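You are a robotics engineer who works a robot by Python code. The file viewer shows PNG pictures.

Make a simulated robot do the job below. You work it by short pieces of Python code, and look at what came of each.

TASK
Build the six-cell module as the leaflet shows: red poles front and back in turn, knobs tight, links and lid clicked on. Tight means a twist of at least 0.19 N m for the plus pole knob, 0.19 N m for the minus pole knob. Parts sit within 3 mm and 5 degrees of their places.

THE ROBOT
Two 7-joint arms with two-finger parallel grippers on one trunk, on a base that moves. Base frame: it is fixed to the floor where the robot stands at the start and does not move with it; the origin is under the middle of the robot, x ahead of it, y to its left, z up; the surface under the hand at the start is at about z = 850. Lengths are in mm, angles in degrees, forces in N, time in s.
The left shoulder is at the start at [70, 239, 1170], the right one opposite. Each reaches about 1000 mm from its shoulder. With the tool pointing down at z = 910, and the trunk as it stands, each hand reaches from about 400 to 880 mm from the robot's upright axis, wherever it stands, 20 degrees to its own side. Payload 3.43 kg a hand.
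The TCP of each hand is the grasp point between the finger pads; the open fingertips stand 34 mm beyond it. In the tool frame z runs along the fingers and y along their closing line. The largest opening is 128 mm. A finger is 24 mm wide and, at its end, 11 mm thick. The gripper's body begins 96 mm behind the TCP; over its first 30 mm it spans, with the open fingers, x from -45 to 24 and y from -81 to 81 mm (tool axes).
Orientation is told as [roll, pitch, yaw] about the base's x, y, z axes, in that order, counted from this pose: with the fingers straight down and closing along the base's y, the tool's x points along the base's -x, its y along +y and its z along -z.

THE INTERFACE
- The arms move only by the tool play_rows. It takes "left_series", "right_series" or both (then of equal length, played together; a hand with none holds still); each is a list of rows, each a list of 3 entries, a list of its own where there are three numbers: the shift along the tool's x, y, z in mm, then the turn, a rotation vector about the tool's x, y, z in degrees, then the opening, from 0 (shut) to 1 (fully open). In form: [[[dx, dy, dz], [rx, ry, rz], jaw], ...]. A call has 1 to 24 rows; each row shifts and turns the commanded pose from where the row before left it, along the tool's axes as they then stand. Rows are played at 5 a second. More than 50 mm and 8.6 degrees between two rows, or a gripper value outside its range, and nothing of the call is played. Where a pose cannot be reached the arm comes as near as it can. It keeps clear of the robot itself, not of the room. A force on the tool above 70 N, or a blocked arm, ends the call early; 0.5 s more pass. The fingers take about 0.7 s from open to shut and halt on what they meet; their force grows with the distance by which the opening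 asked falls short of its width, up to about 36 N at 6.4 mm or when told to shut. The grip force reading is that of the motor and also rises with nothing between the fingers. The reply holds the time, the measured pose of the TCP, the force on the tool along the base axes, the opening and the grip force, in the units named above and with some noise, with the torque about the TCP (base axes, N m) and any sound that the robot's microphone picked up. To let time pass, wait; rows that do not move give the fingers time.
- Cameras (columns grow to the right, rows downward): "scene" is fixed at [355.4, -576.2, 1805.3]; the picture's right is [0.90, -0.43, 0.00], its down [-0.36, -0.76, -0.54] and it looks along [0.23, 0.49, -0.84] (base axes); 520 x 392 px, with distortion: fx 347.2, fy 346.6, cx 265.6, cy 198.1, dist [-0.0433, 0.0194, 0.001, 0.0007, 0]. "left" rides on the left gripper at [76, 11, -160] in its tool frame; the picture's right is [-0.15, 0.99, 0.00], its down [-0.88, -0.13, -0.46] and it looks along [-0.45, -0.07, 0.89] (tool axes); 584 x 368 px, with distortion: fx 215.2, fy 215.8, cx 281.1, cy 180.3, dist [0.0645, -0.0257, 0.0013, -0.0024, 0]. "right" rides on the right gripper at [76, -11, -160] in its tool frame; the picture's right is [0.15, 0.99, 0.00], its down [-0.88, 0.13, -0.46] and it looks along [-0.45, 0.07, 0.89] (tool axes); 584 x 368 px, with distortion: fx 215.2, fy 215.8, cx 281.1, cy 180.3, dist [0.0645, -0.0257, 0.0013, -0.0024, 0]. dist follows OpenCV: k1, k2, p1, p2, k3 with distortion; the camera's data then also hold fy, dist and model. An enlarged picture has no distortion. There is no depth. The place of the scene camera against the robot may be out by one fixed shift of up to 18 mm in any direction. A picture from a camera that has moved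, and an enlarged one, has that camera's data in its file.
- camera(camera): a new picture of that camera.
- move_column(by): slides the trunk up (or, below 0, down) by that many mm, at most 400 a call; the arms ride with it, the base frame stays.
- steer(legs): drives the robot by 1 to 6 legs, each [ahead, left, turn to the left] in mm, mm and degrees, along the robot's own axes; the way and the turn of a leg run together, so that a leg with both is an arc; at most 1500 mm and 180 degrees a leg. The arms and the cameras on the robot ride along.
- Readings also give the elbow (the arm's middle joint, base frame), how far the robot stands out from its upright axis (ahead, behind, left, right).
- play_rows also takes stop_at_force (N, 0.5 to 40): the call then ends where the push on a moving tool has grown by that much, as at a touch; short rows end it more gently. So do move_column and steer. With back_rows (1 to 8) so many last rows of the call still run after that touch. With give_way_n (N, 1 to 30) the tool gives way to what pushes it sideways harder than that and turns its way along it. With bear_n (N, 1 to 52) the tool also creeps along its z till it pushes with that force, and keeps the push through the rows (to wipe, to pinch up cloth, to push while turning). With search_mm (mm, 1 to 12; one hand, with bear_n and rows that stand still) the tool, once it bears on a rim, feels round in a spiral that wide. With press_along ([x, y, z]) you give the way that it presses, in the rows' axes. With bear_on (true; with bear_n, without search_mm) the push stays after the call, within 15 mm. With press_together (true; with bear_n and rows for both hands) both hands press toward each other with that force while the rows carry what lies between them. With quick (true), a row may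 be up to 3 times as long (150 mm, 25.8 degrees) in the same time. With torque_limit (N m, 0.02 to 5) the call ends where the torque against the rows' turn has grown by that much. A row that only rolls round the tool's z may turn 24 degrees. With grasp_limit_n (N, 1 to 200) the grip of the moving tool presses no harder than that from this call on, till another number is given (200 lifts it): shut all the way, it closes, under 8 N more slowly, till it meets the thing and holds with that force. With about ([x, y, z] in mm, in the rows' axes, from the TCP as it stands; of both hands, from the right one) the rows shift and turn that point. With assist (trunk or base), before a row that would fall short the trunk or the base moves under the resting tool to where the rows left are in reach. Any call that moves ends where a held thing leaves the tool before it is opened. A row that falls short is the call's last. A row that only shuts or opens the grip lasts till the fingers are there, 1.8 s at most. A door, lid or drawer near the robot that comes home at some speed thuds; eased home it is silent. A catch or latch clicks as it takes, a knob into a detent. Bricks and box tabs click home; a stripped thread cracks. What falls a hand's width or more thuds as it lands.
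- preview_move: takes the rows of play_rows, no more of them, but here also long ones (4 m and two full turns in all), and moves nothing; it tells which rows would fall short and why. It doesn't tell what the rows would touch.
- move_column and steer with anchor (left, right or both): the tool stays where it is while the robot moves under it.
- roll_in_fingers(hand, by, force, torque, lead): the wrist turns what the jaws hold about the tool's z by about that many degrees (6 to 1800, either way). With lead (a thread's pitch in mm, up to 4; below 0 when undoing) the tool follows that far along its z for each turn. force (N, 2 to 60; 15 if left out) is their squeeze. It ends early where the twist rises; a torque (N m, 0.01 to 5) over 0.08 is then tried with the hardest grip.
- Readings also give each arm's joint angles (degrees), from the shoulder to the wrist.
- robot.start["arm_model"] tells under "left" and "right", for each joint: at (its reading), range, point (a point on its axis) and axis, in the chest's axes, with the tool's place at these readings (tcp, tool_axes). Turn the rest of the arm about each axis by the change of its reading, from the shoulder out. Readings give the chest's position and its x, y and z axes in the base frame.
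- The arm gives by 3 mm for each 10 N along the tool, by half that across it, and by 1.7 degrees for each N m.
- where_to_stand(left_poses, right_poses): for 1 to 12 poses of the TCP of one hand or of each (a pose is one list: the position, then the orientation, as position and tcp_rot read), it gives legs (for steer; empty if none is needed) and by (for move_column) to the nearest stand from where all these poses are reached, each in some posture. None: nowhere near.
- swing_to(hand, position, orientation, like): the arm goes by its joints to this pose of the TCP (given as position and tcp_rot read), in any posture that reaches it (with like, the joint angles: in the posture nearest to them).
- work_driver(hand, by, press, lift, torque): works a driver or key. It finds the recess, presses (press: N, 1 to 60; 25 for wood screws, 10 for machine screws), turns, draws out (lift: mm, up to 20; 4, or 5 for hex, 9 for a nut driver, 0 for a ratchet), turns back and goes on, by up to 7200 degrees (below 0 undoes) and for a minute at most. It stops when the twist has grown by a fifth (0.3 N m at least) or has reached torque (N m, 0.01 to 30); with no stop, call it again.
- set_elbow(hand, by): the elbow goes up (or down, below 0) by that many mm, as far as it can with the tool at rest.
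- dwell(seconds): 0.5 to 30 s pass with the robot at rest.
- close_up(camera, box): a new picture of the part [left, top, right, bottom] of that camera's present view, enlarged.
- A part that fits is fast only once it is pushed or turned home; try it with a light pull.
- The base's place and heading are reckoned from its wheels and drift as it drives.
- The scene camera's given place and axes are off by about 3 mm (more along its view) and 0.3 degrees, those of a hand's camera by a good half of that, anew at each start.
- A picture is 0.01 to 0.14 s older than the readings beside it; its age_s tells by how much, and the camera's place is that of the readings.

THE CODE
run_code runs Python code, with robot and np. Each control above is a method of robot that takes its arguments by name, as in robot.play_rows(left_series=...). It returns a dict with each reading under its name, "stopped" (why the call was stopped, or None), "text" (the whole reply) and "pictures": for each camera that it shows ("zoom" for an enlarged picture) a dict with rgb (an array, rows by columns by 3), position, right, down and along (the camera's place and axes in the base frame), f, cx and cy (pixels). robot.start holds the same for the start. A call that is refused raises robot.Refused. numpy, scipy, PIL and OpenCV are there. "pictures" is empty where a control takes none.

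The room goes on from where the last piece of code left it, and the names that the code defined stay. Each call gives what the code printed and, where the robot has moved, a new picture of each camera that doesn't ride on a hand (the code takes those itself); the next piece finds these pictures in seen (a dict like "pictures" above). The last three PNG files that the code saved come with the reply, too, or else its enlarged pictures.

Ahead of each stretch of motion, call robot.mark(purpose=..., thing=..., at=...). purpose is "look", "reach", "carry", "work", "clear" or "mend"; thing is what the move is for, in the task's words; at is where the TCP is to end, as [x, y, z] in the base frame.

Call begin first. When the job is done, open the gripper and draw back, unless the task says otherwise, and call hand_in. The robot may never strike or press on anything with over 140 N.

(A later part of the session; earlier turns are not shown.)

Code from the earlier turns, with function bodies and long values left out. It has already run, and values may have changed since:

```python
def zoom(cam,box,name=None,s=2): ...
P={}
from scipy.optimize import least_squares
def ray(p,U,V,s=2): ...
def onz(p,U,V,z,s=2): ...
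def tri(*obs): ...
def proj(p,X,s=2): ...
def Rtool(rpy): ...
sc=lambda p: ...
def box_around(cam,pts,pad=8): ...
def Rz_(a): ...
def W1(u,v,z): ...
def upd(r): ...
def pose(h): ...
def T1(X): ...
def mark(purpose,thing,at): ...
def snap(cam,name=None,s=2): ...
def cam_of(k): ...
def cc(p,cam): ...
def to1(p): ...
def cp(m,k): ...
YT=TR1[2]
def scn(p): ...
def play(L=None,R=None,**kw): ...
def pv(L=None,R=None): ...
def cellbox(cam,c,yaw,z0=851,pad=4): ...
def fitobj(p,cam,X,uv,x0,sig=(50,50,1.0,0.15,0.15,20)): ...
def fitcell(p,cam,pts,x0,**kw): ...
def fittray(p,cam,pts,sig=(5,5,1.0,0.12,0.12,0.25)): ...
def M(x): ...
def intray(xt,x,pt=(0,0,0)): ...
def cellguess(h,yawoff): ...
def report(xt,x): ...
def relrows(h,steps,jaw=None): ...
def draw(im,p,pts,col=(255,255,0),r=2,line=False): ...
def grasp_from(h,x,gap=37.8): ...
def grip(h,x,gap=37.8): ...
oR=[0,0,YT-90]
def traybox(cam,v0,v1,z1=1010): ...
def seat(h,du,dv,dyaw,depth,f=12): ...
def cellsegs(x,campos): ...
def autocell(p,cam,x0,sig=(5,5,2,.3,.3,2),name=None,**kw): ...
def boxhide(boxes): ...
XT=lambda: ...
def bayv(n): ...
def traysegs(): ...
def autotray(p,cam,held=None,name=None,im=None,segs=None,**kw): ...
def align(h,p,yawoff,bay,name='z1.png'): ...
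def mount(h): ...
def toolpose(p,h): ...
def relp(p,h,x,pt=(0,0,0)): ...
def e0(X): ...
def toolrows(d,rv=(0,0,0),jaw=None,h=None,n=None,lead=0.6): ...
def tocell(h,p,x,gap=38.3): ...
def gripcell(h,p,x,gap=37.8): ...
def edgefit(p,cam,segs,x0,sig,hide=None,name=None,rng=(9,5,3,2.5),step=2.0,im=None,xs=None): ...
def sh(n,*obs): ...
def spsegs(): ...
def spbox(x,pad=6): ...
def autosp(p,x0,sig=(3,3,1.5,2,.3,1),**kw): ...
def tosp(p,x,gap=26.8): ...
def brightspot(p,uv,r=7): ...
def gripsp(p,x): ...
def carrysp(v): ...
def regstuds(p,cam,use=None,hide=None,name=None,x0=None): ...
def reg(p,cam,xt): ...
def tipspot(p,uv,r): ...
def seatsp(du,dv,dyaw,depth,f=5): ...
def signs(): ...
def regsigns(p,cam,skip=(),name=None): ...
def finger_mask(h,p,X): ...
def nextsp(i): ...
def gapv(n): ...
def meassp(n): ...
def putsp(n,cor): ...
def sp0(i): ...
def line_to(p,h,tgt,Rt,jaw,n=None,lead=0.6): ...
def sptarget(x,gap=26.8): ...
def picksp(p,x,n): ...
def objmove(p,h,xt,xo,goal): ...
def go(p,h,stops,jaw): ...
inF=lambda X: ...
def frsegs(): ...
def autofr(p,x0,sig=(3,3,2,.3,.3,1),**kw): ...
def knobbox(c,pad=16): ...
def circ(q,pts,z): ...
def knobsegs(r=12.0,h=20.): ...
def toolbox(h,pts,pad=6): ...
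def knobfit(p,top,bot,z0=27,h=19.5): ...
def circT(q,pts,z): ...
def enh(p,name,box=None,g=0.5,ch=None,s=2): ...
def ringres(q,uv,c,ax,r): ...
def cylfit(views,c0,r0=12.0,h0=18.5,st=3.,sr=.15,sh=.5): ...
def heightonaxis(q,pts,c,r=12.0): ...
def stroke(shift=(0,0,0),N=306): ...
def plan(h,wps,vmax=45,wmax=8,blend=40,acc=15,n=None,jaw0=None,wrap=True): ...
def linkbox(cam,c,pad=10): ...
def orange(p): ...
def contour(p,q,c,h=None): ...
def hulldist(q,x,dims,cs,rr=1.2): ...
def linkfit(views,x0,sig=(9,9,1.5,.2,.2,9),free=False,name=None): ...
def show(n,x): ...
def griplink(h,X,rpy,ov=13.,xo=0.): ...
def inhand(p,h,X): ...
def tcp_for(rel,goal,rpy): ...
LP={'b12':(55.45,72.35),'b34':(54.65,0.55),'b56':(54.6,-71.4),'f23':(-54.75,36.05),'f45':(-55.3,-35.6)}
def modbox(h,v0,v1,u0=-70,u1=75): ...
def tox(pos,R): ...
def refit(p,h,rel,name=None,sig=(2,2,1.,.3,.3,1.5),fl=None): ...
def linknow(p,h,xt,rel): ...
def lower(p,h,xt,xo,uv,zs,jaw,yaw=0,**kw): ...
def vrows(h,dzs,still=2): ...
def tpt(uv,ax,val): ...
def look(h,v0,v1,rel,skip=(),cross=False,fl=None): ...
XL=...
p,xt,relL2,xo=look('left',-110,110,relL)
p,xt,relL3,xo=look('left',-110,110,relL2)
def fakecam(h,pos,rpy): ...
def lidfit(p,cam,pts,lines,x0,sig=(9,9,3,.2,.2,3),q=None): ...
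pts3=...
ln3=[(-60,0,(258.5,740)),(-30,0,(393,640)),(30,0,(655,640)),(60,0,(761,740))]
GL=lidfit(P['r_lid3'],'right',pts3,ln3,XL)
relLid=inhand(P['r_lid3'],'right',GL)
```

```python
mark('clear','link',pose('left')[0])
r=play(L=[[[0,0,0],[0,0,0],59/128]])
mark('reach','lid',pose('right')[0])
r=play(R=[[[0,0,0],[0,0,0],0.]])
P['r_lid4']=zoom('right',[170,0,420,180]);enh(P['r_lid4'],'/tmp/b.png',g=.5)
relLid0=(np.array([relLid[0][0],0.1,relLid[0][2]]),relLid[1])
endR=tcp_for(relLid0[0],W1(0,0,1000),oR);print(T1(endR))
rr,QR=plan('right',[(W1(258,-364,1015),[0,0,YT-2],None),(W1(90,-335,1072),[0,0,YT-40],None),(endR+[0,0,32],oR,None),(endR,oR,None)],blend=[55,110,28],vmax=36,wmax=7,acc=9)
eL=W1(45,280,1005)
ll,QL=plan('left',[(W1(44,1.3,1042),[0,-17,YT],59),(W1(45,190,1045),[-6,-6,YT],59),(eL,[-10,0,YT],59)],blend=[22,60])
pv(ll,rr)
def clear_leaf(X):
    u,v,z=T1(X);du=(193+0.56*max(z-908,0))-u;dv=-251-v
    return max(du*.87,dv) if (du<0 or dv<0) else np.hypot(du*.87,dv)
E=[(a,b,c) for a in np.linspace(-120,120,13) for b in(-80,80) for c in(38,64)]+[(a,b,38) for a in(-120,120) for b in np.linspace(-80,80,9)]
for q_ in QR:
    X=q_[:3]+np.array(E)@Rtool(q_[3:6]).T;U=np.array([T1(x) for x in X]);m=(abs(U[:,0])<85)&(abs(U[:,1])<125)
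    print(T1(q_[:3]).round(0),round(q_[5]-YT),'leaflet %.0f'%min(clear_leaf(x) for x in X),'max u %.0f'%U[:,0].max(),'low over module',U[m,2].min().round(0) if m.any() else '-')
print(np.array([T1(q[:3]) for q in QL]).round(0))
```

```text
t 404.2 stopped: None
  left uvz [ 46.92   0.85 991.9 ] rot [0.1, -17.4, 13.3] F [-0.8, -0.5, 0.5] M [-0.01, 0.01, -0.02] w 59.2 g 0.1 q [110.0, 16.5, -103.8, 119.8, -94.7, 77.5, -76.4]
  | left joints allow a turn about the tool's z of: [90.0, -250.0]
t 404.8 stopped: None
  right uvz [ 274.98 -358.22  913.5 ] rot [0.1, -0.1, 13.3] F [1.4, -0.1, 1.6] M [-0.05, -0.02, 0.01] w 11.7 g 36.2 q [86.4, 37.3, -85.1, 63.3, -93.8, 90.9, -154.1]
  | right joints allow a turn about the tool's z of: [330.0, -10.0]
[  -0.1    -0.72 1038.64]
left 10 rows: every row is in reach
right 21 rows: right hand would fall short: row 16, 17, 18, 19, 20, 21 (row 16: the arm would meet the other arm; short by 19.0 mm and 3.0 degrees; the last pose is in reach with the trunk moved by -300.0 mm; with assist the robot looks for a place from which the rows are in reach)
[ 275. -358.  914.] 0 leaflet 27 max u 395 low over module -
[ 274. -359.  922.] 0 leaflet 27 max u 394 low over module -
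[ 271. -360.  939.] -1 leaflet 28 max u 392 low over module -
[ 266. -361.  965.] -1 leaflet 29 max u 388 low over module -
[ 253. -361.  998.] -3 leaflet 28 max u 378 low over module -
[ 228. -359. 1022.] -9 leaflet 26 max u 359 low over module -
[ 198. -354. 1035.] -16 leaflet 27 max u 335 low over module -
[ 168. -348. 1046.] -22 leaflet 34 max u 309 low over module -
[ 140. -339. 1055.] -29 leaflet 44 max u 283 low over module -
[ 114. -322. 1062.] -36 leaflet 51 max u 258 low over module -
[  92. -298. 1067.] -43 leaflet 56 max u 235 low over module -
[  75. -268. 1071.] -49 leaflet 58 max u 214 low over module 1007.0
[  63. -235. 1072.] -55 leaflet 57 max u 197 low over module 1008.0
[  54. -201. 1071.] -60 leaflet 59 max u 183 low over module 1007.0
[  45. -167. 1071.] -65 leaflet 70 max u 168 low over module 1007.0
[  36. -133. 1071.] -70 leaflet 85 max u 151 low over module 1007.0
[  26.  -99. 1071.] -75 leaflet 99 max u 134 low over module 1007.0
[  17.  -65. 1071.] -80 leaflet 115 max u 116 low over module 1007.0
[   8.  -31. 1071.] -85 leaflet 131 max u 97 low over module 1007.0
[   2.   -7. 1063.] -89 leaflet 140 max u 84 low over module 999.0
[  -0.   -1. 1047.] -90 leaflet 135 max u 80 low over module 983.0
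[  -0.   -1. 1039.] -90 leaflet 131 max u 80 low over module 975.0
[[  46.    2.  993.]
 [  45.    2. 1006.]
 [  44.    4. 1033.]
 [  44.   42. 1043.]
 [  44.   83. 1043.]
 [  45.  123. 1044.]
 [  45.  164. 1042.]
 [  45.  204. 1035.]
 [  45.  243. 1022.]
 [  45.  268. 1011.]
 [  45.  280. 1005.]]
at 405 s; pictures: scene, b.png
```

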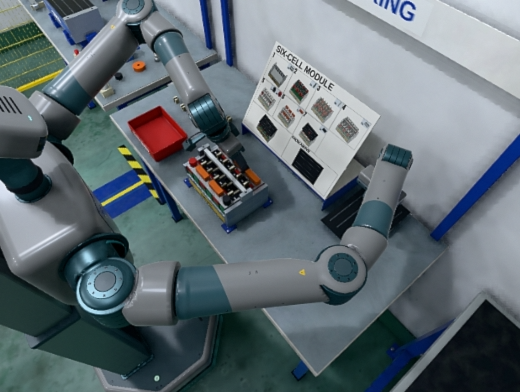

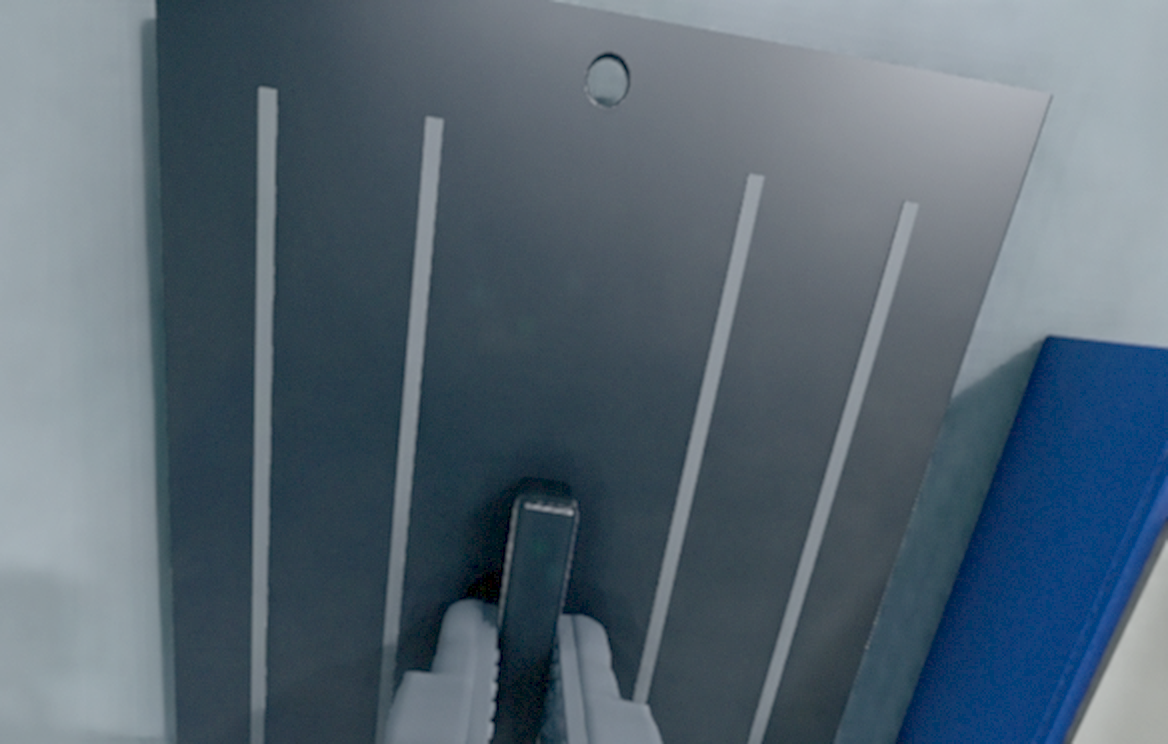

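```python
mark('carry','lid',endR)
r=play(L=ll,R=rr)
P['r_lid5']=zoom('right',[170,0,420,180]);enh(P['r_lid5'],'/tmp/a.png',g=.5)
P['l_lid5']=zoom('left',box_around('left',[W1(u,v,z) for u in(-85,85) for v in(90,125) for z in(850,1005)],3));enh(P['l_lid5'],'/tmp/b.png',g=.55)
P['s_lid5']=sc(zoom('scene',[175,125,285,235]));enh(P['s_lid5'],'/tmp/c.png',g=.55)
```

```text
t 410.3 stopped: None
  left uvz [  46.47  278.61 1006.2 ] rot [-10.1, -0.1, 13.4] F [-0.4, 0.7, 0.0] M [0.0, -0.01, 0.01] w 59.2 g 0.1 q [107.8, 58.6, -101.1, 117.4, -74.8, 80.9, -122.4]
  right uvz [   0.23    0.83 1039.4 ] rot [0.2, 0.1, -76.7] F [1.2, 0.3, -2.5] M [-0.01, -0.01, 0.02] w 11.7 g 35.8 q [104.8, 17.5, -89.5, 113.5, -75.4, 88.9, 5.8]
  | left joints allow a turn about the tool's z of: [50.0, -300.0]
  | right joints allow a turn about the tool's z of: [210.0, -180.0]
at 410 s; pictures: scene, a.png, b.png, c.png
```

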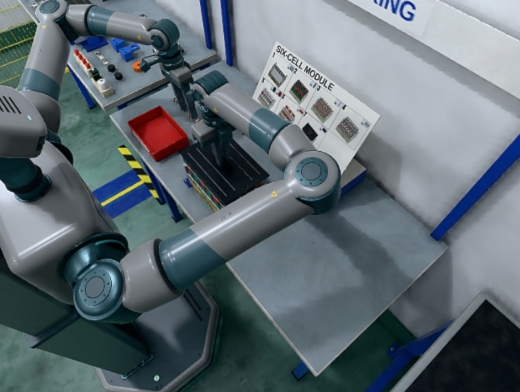

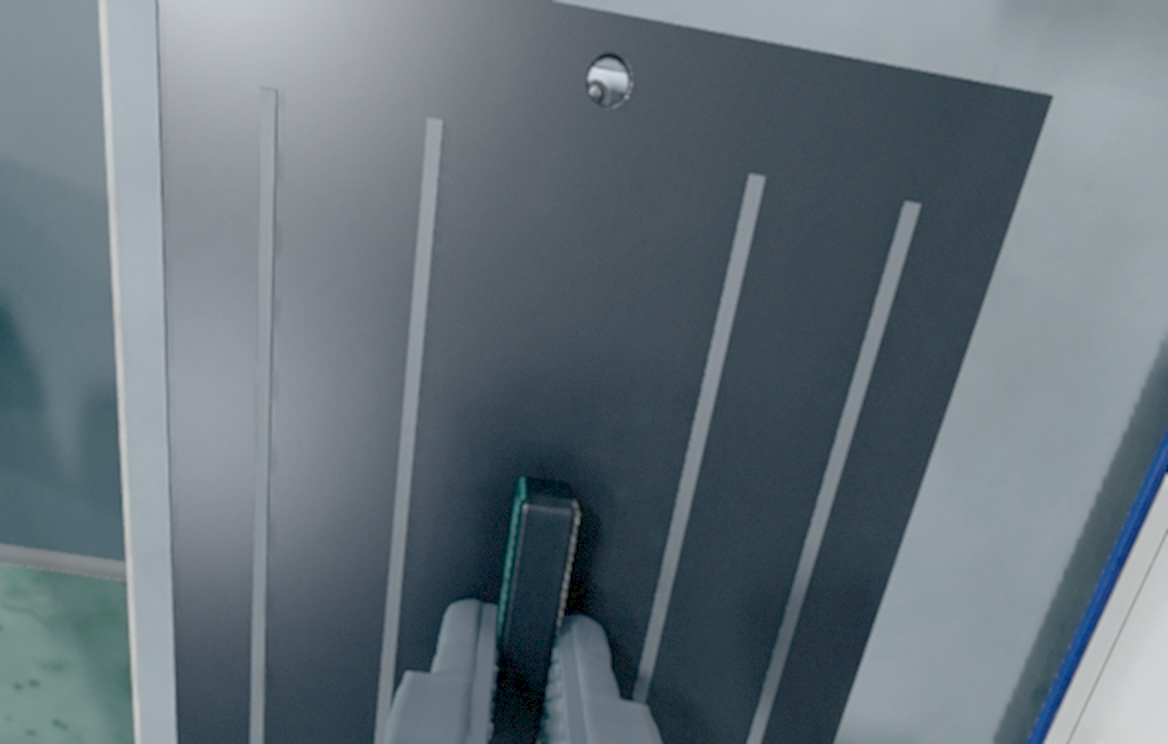

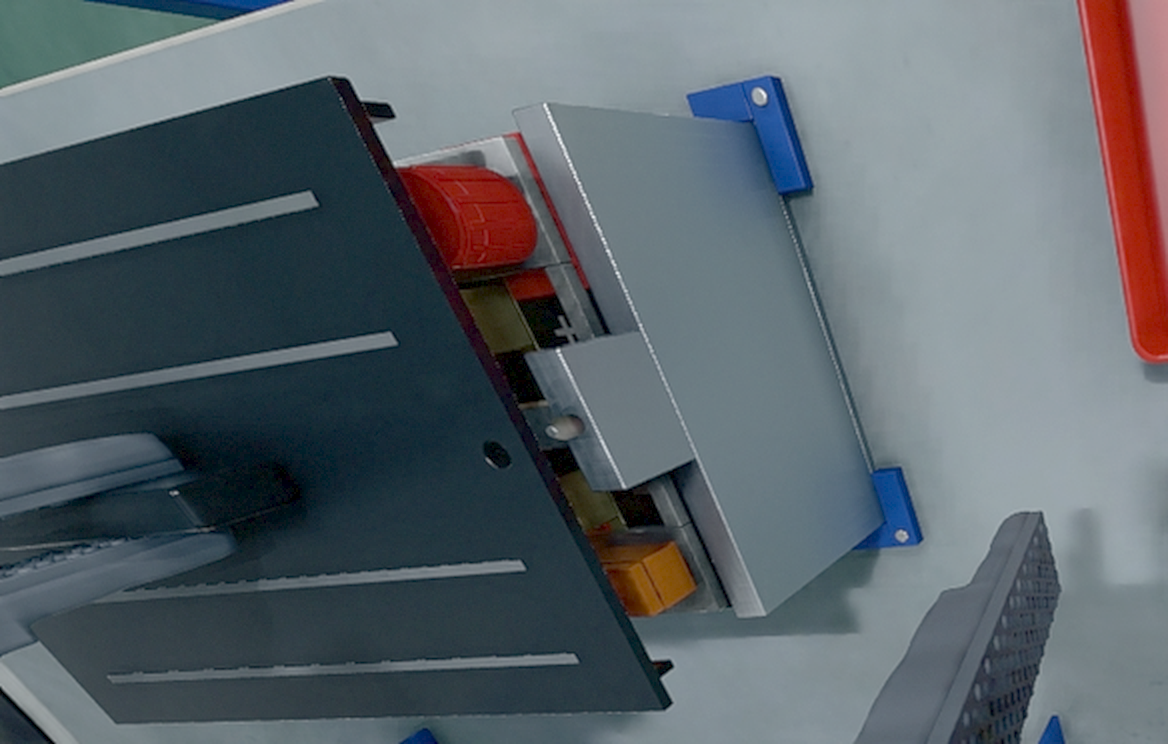

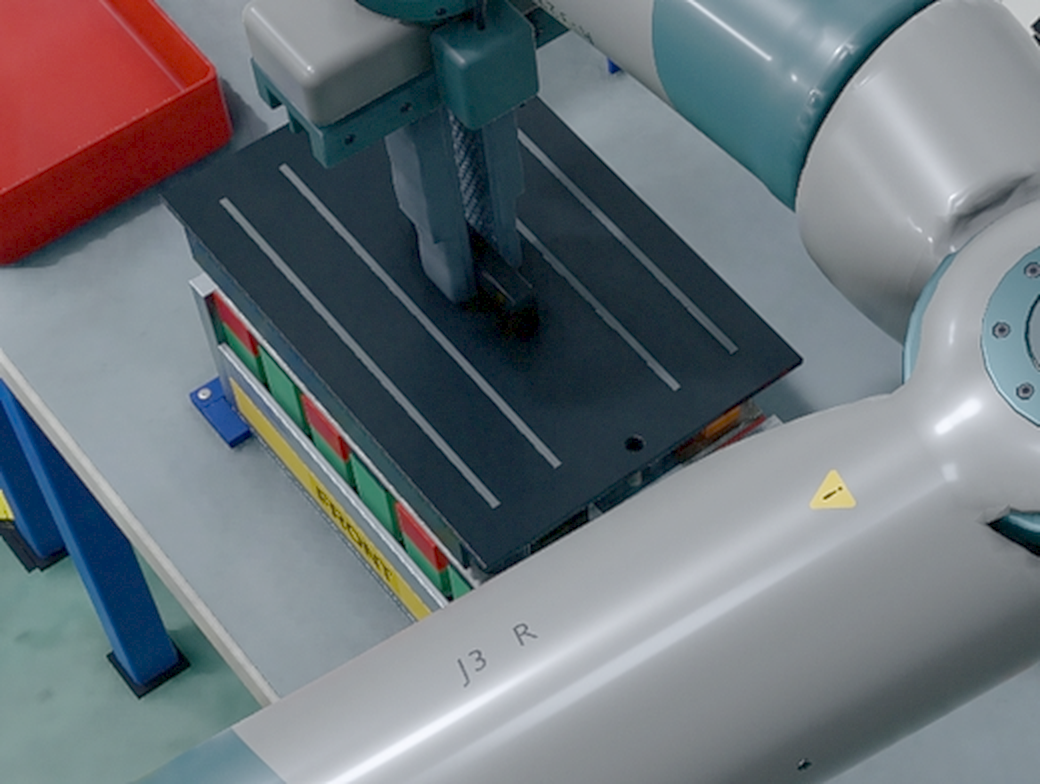

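```python
P['r_hole']=zoom('right',[272,2,330,39]);enh(P['r_hole'],'/tmp/a.png',g=.6)
P['l_hole']=zoom('left',box_around('left',[W1(u,v,z) for u in(-24,24) for v in(100,120) for z in(965,1003)],2));enh(P['l_hole'],'/tmp/b.png',g=.5)
P['s_hole']=sc(zoom('scene',[222,172,268,207]));enh(P['s_hole'],'/tmp/c.png',g=.45)
```

```text
at 410 s; pictures: a.png, b.png, c.png
```

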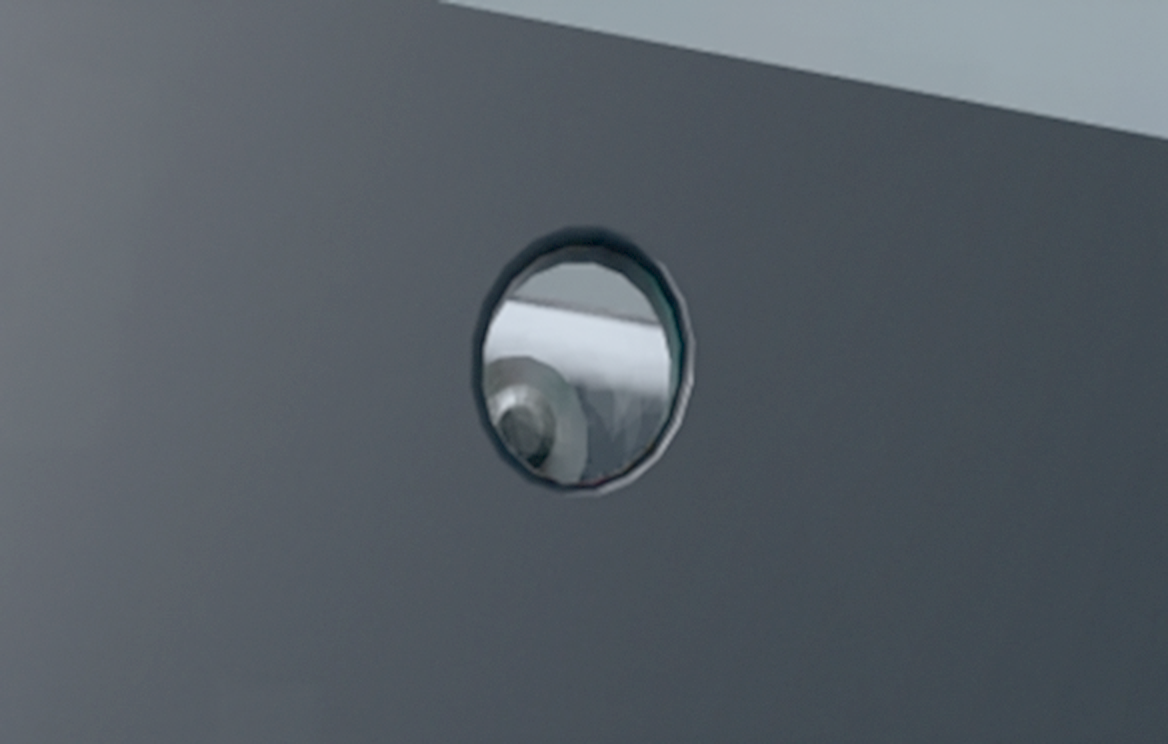

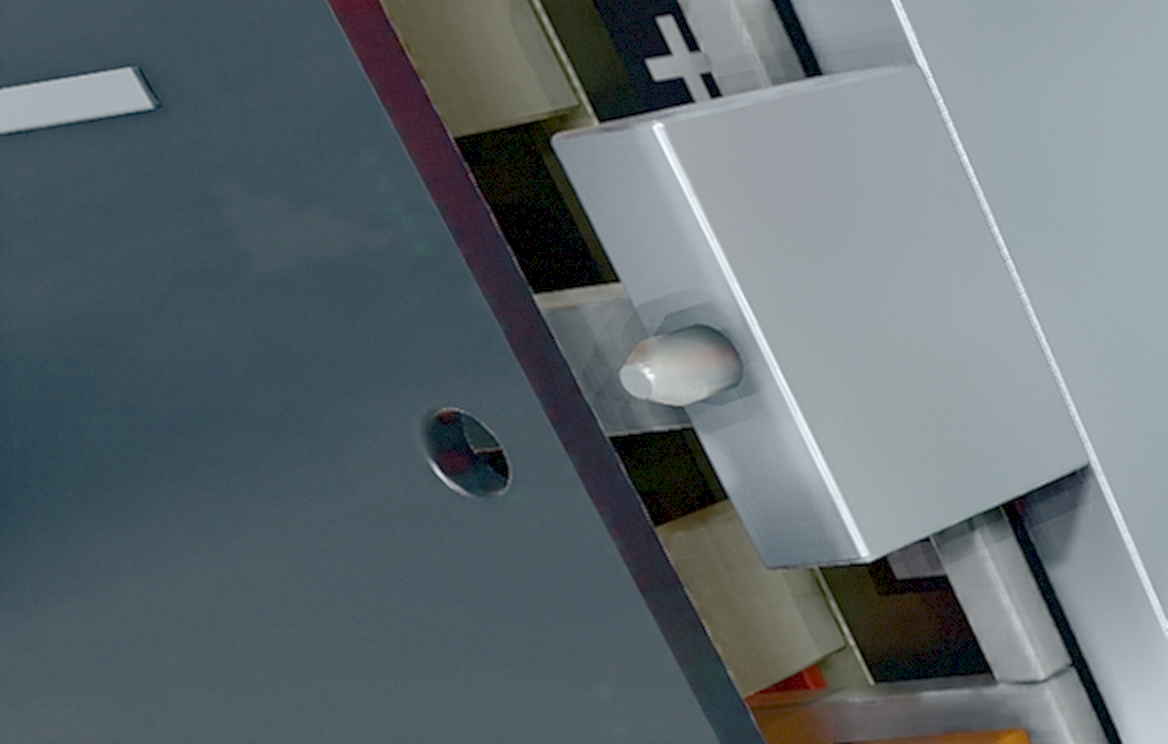

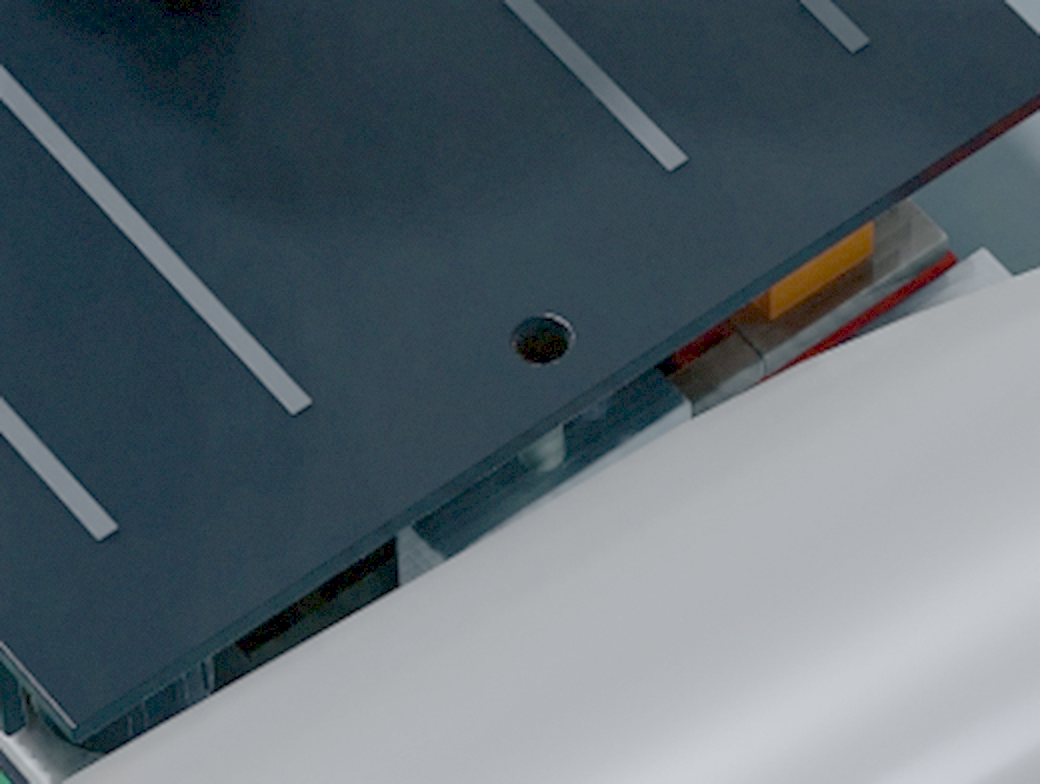

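```python
qr=cc(P['r_hole'],'right');ql=cc(P['l_hole'],'left');qs2=scn(P['s_hole'])
H,e1=tri((qr,584,360),(ql,468,452));Pn,e2=tri((qr,523,431),(ql,636,380));print('hole',T1(H),e1.round(2),'pin',T1(Pn),e2.round(2),'pin-hole',(T1(Pn)-T1(H)).round(2))
t,R=toolpose(P['r_hole'],'right');zt=t[2]-38.64;print('plate top',zt)
dz=(Pn-H)[2]
print('right only',(T1(onz(qr,523,431,zt+dz))-T1(onz(qr,584,360,zt))).round(2),'left only',(T1(onz(ql,636,380,Pn[2]))-T1(onz(ql,468,452,H[2]))).round(2))
for d in(-1,0,1):print('scene far pin-hole',(T1(onz(qs2,543,452,981.3-8))-T1(onz(qs2,543,339,981.3-dz+d))).round(2),T1(onz(qs2,543,452,973.3)))
# yaw from the left picture: lid end edge against the side wall's top edge
q5=cc(P['l_lid5'],'left')
def ang(q,a,b,z):
    d=T1(onz(q,*b,z))-T1(onz(q,*a,z));return round(np.degrees(np.arctan2(d[1],d[0])),2),round(np.hypot(*d[:2]),1)
print('lid end',ang(q5,(329,76),(664,709),H[2]),'wall',ang(q5,(546,103),(763,616),943),'stripe',ang(q5,(108,679),(578,659),H[2]))
qq5=scn(P['s_lid5'])
print('scene stripes',ang(qq5,(496,505),(222,200),1000),ang(qq5,(558,465),(282,166),1000))
print('lid in hand',lidfit(P['r_lid5'],'right',[((-110.1,0,0),(609,81)),((-119.1,79.7,0),(1052,97)),((-99.7,-60,0),(269,88)),((-99.7,-30,0),(435,119)),((-99.7,30,0),(757,175)),((-99.7,60,0),(912,202))],[(-60,0,(256.5,740)),(-30,0,(384,725)),(30,0,(640,695)),(60,0,(762,740))],np.r_[W1(0,0,1000.5),0,0,YT-90]).round(2), YT-90)
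```

```text
hole [  1.37 109.62 998.65] [0.19 0.19] pin [  0.19 109.67 982.  ] [0.14 0.14] pin-hole [ -1.18   0.06 -16.64]
plate top 1000.5594785003631
right only [ -1.12   0.09 -16.64] left only [ -1.23   0.06 -16.64]
scene far pin-hole [ -1.65  -0.57 -23.64] [   0.08 -110.29  973.3 ]
scene far pin-hole [ -1.27   0.   -24.64] [   0.08 -110.29  973.3 ]
scene far pin-hole [ -0.88   0.57 -25.64] [   0.08 -110.29  973.3 ]
lid end (np.float64(0.08), np.float64(157.9)) wall (np.float64(-0.44), np.float64(156.6)) stripe (np.float64(89.98), np.float64(201.7))
scene stripes (np.float64(90.05), np.float64(198.9)) (np.float64(90.03), np.float64(198.9))
   lid rms 1.80 max 6.6 lid in hand [ 526.68   54.13 1000.51   -0.04   -0.16  -76.58] -76.51661888163855
at 410 s; pictures: none, as the robot has not moved
```

```python
mark('carry','lid',pose('right')[0]+Rz_(YT)@[-1.2,0,-22])
rr=relrows('right',[(-0.7,0,-3),(-0.5,0,-5),(0,0,-5),(0,0,-4),(0,0,-3),(0,0,-2.5),(0,0,-2),(0,0,0),(0,0,0)])
r=play(R=rr,stop_at_force=14)
P['r_hole']=zoom('right',[272,2,330,39]);enh(P['r_hole'],'/tmp/a.png',g=.6)
P['l_lid6']=zoom('left',box_around('left',[W1(u,v,z) for u in(-85,85) for v in(90,125) for z in(900,990)],3));enh(P['l_lid6'],'/tmp/b.png',g=.55)
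P['s_hole']=sc(zoom('scene',[205,165,275,217]));enh(P['s_hole'],'/tmp/c.png',g=.45)
```

```text
t 412.3 stopped: None
  right uvz [  -0.47    0.08 1020.  ] rot [0.2, 0.1, -76.7] F [0.3, 0.5, 8.6] M [0.05, 0.11, -0.01] w 11.7 g 35.6 q [103.1, 17.6, -90.6, 114.4, -77.6, 87.9, 6.4]
  | right joints allow a turn about the tool's z of: [210.0, -180.0]
at 412 s; pictures: scene, a.png, b.png, c.png
```

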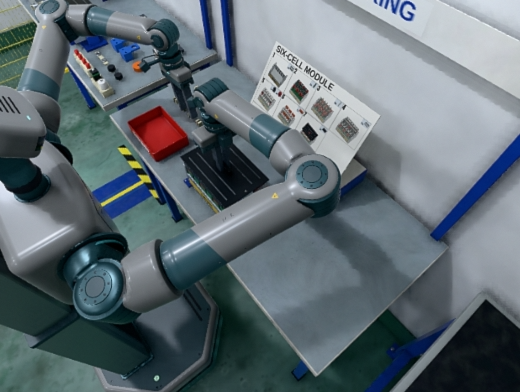

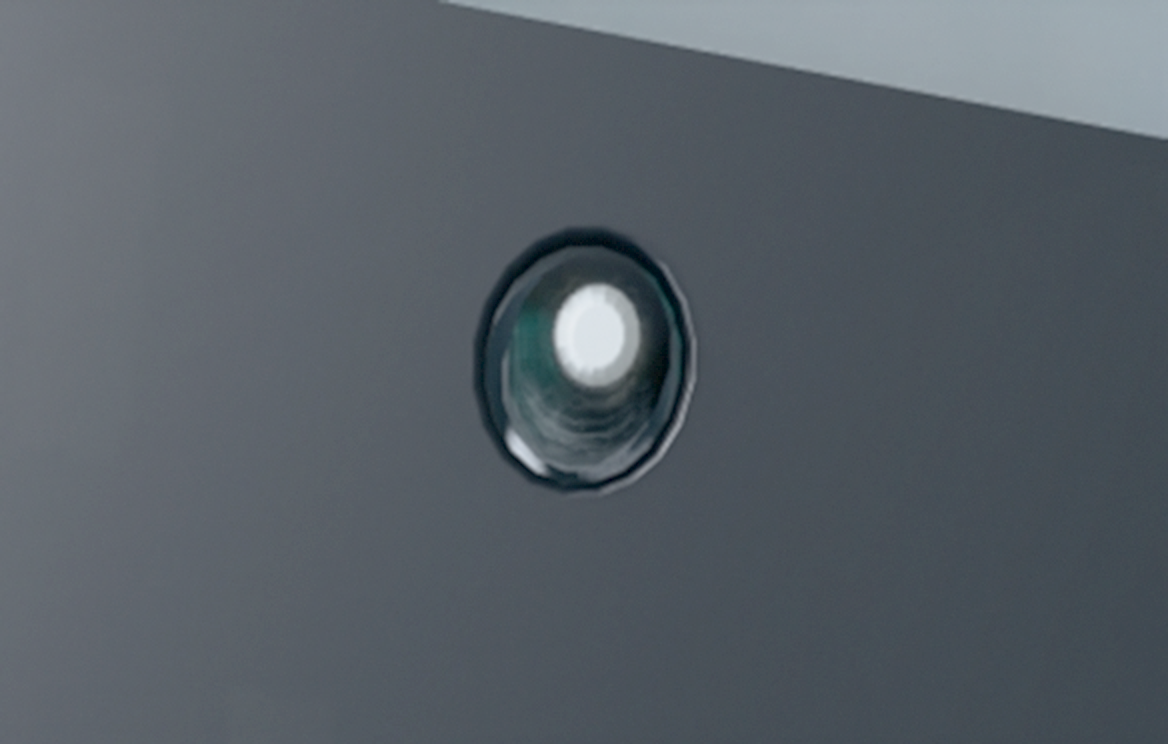

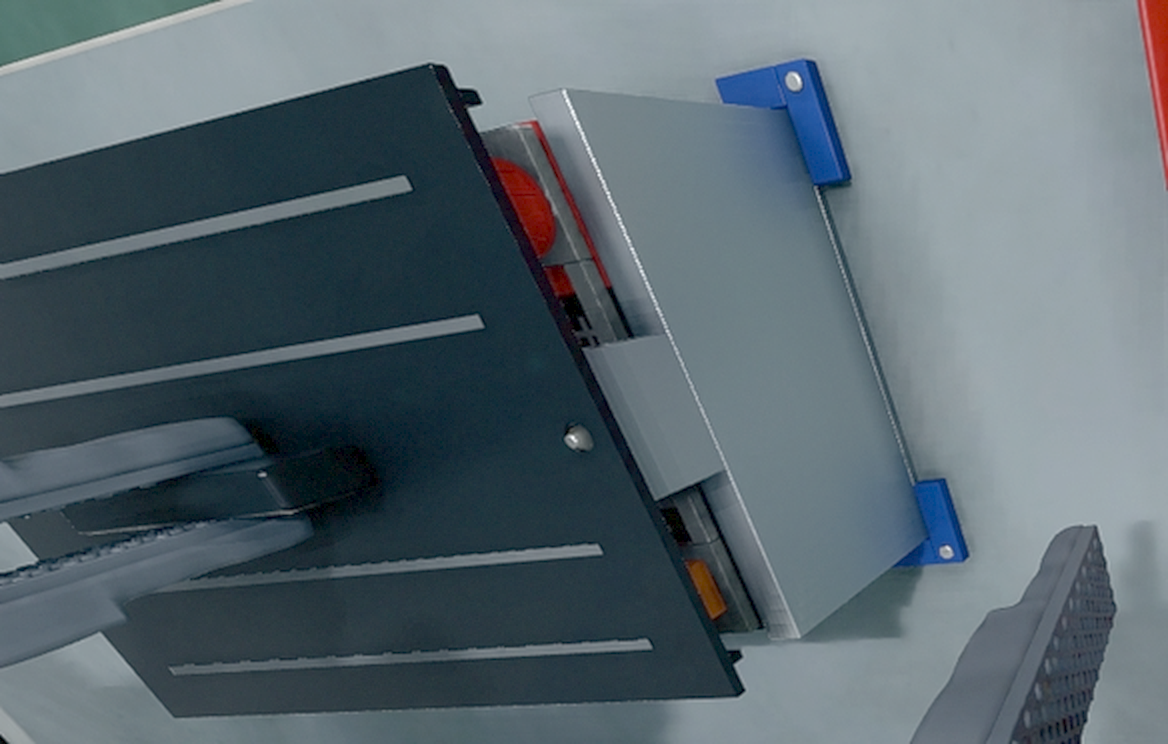

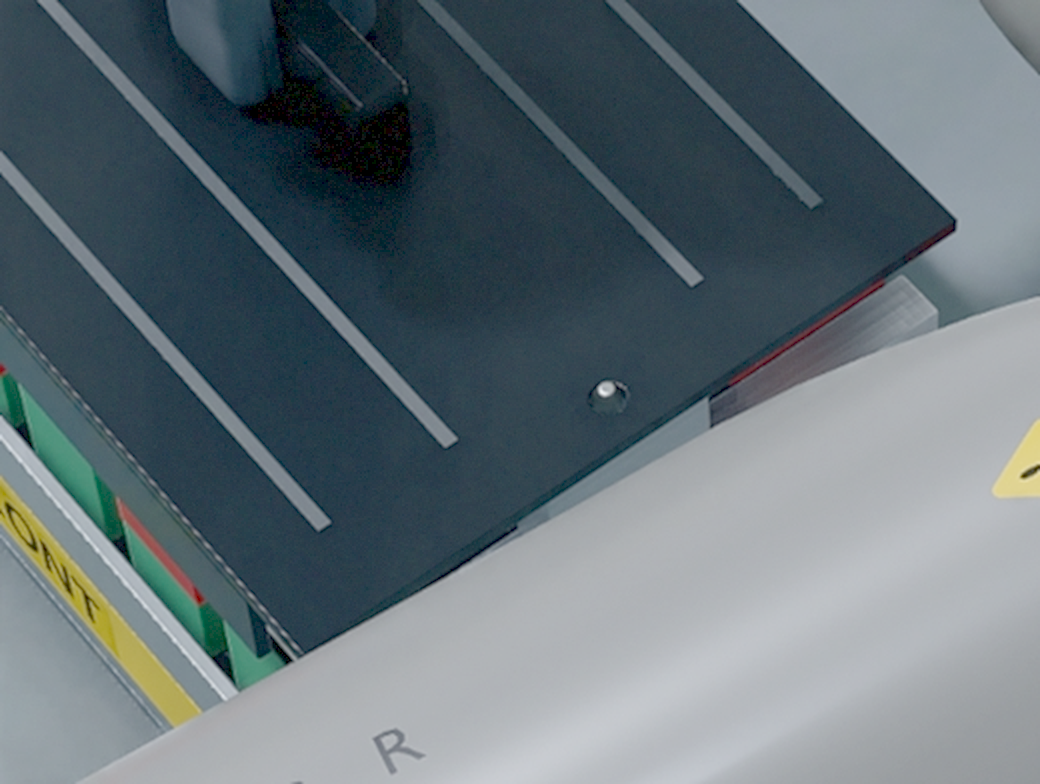

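```python
mark('work','lid',pose('right')[0]+[0,0,-1])
r=play(R=vrows('right',[-1.5,-1.5,-1.5]),stop_at_force=25)
P['r_hole']=zoom('right',[272,2,330,39]);enh(P['r_hole'],'/tmp/a.png',g=.6)
P['l_hole']=zoom('left',box_around('left',[W1(u,v,z) for u in(-24,24) for v in(100,120) for z in(955,990)],2));enh(P['l_hole'],'/tmp/b.png',g=.5)
```

```text
t 413.5 stopped: None
  right uvz [  -0.47    0.08 1019.8 ] rot [0.2, 0.1, -76.7] F [0.8, 1.0, 18.3] M [-0.14, 0.08, 0.02] w 11.7 g 35.7 q [103.0, 17.6, -90.6, 114.3, -77.6, 87.9, 6.3]
  | right joints allow a turn about the tool's z of: [210.0, -180.0]
at 414 s; pictures: scene, a.png, b.png
```

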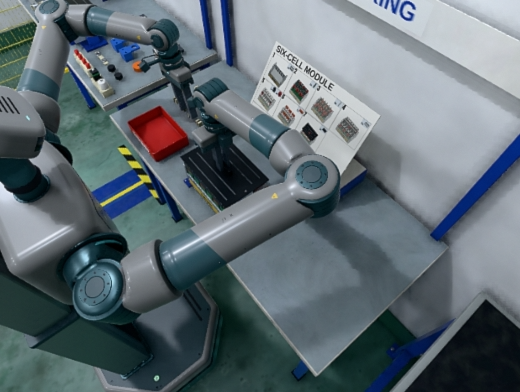

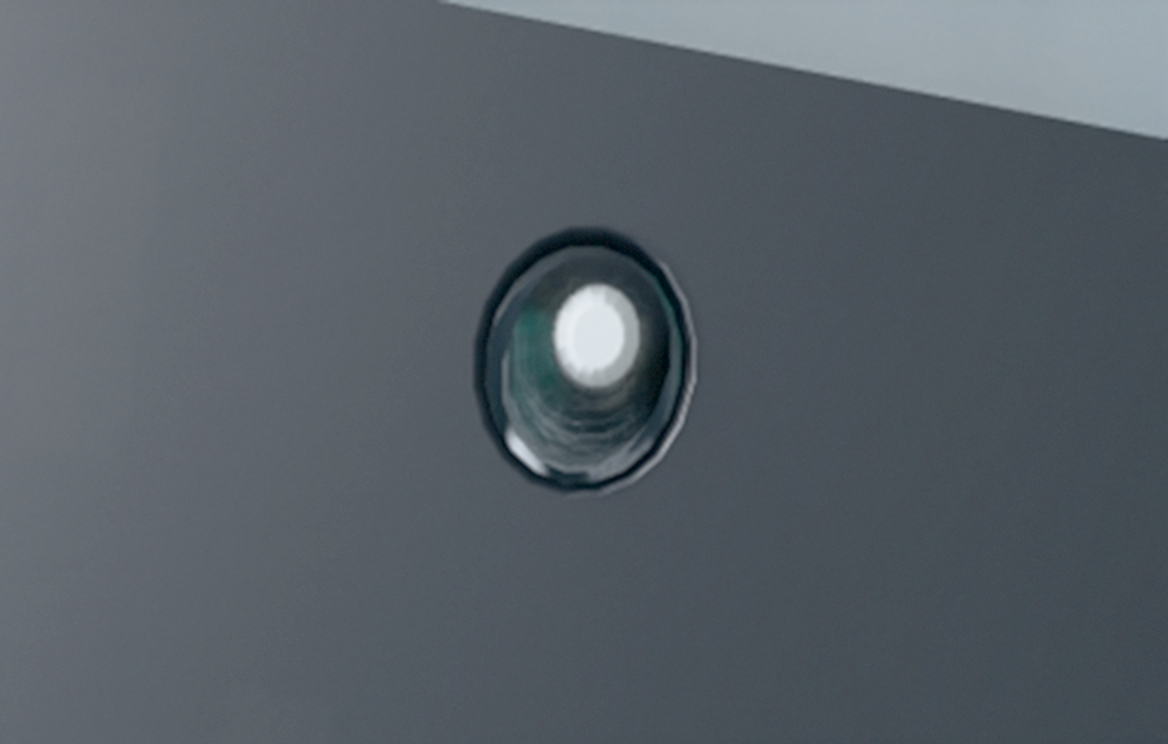

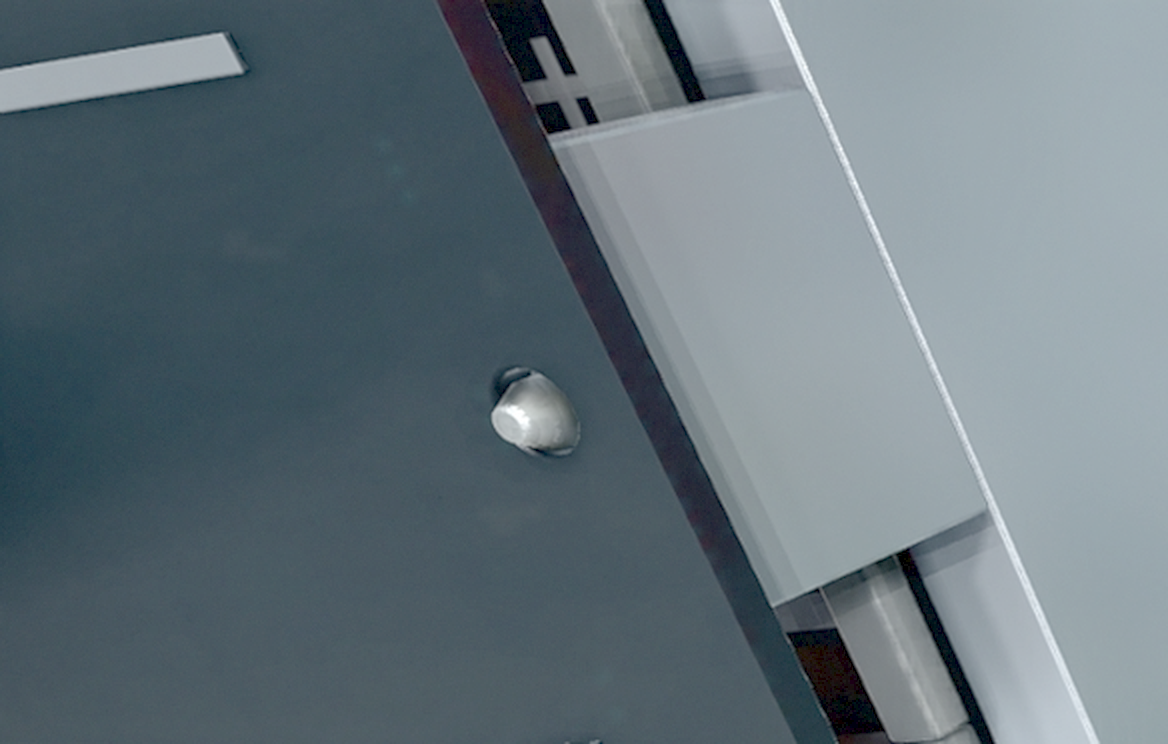

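```python
qr=cc(P['r_hole'],'right');ql=cc(P['l_hole'],'left')
H,e1=tri((qr,585,360),(ql,535,412));Pn,e2=tri((qr,597,335),(ql,509,425));print('hole',T1(H),e1.round(2),'pin',T1(Pn),e2.round(2),'pin-hole',(T1(Pn)-T1(H)).round(2))
def onv(q,uv,v):
    o,d=ray(q,*uv);o=T1(o);d=Rz_(YT).T@d;return (o+(v-o[1])/d[1]*d).round(2)
e=T1(onz(ql,622,380,H[2]));print('edge top',e,'edge bottom',onv(ql,(661,380),e[1]))
vb=T1(Pn)[1]+5.6
print('block face under lid',onv(ql,(661,380),vb),'block foot',onv(ql,(806,88),vb),onv(ql,(988,508),vb))
q0=cc(P['l_lid5'],'left');print('before: block top',onv(q0,(560,350),vb),onv(q0,(625,487),vb),'foot',onv(q0,(641,332),vb),onv(q0,(695,459),vb),'skirt end',onv(q0,(394,113),105),onv(q0,(394,113),110))
```

```text
hole [  0.38 109.27 979.2 ] [0.28 0.28] pin [  0.59 109.57 982.18] [0.35 0.35] pin-hole [0.21 0.31 2.98]
edge top [ -0.99 119.09 979.2 ] edge bottom [ -0.08 119.09 975.77]
block face under lid [  0.5  115.17 972.12] block foot [-18.69 115.17 944.4 ] [ 20.48 115.17 944.27]
before: block top [-18.95 115.17 973.12] [ 19.63 115.17 973.36] foot [-18.97 115.17 944.14] [ 20.39 115.17 944.41] skirt end [-74.9  105.   976.87] [-73.82 110.   981.21]
at 414 s; pictures: none, as the robot has not moved
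```

```python
r=play(R=vrows('right',[-1.5,-1.5,-1.5,-1]),stop_at_force=22)
P['r_hole']=zoom('right',[272,2,330,39]);enh(P['r_hole'],'/tmp/a.png',g=.6)
P['l_hole']=zoom('left',box_around('left',[W1(u,v,z) for u in(-24,24) for v in(100,120) for z in(955,990)],2));enh(P['l_hole'],'/tmp/b.png',g=.5)
```

```text
t 414.9 stopped: None
  right uvz [  -1.81    0.91 1017.9 ] rot [0.3, 0.2, -76.7] F [0.0, -1.6, 29.1] M [0.07, 0.09, 0.06] w 11.7 g 36.0 q [102.8, 17.5, -90.7, 114.2, -77.9, 87.8, 6.2]
  | right joints allow a turn about the tool's z of: [170.0, -180.0]
  | heard: snap
at 415 s; pictures: scene, a.png, b.png
```

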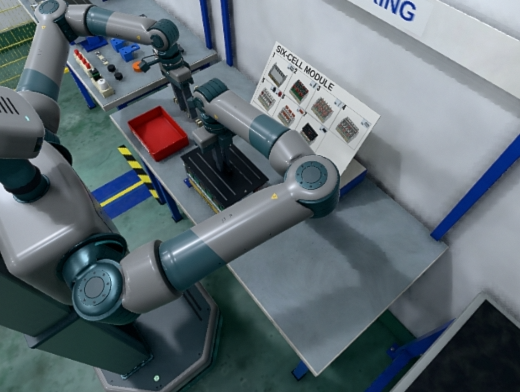

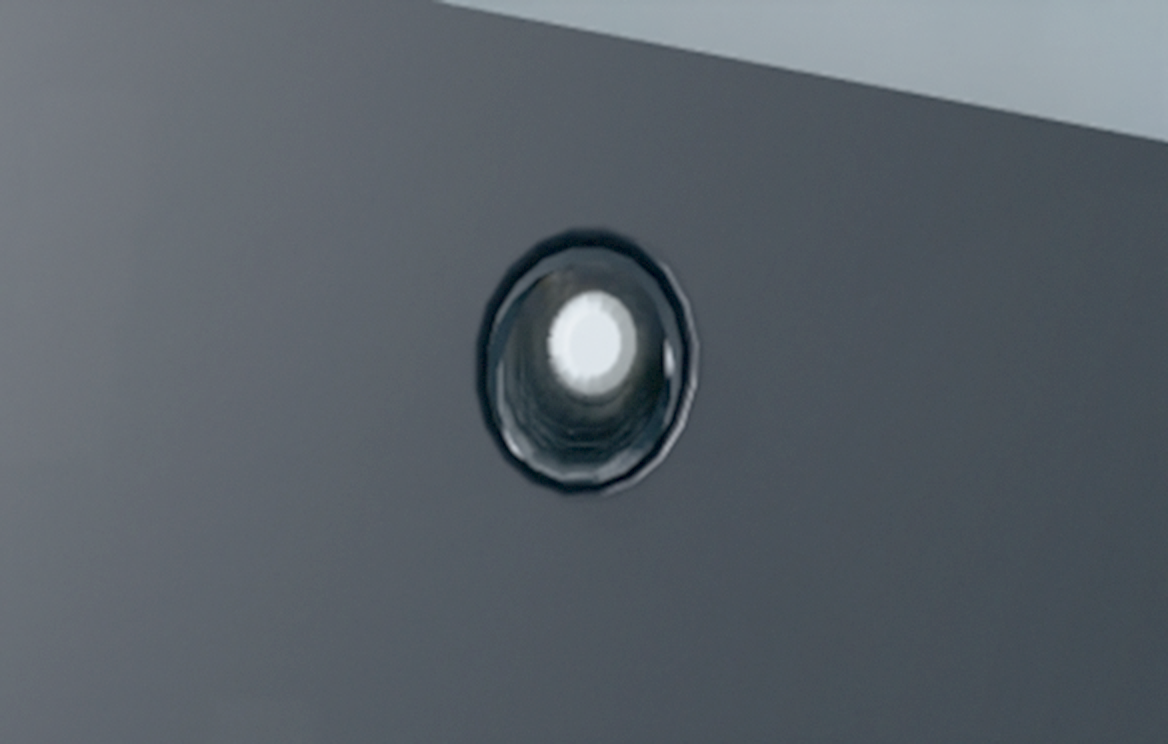

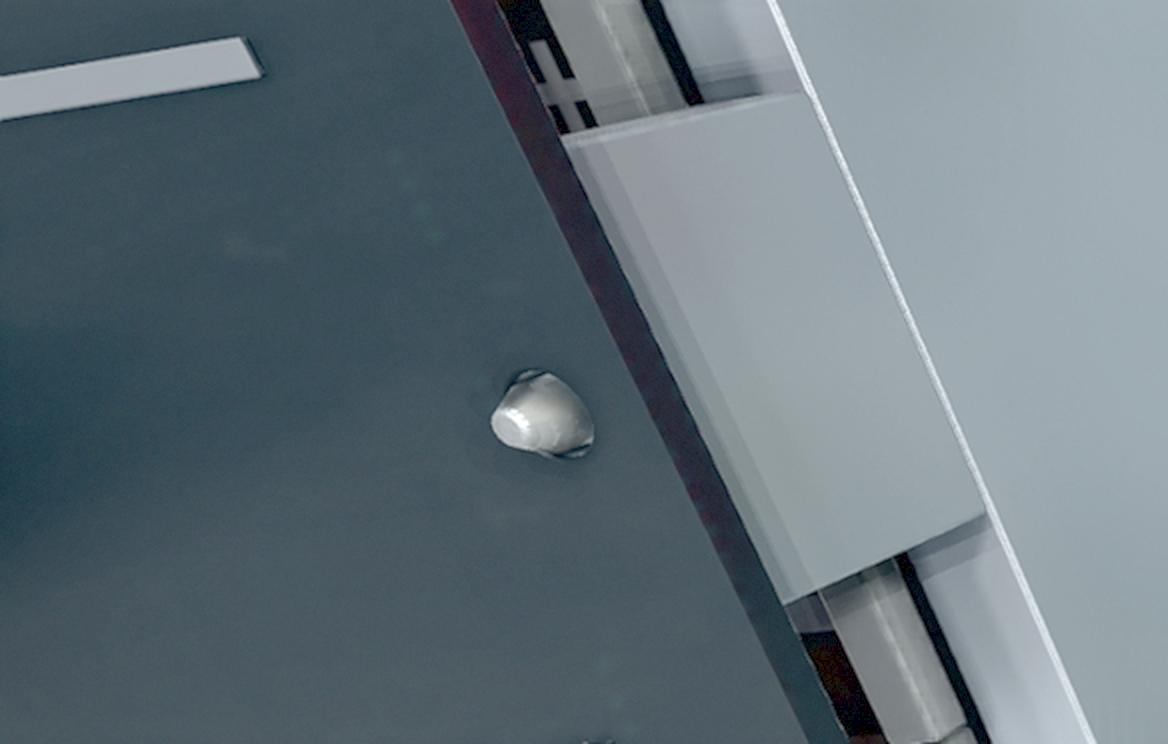

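```python
r=play(R=vrows('right',[4.5,4.5,3.5]))
F=r['right_wrist_force'][2]
d=float(np.clip((F+5.8)/2.7,0,3.5))
if d>0.3:r=play(R=vrows('right',[d]))
P['l_hole2']=zoom('left',box_around('left',[W1(u,v,z) for u in(-24,24) for v in(100,120) for z in(955,990)],2));enh(P['l_hole2'],'/tmp/b.png',g=.5)
```

```text
t 416.0 stopped: None
  right uvz [  -1.71    0.89 1017.9 ] rot [0.2, 0.1, -76.7] F [0.3, 0.5, 1.6] M [0.31, 0.18, 0.03] w 11.7 g 36.1 q [102.9, 17.6, -90.5, 114.5, -77.7, 87.9, 6.5]
  | right joints allow a turn about the tool's z of: [210.0, -180.0]
t 416.7 stopped: None
  right uvz [  -1.71    0.89 1017.9 ] rot [0.2, 0.1, -76.7] F [0.6, 1.0, -6.0] M [0.45, 0.08, 0.08] w 11.7 g 35.4 q [103.0, 17.6, -90.5, 114.6, -77.7, 87.9, 6.5]
  | right joints allow a turn about the tool's z of: [210.0, -180.0]
at 417 s; pictures: scene, b.png
```

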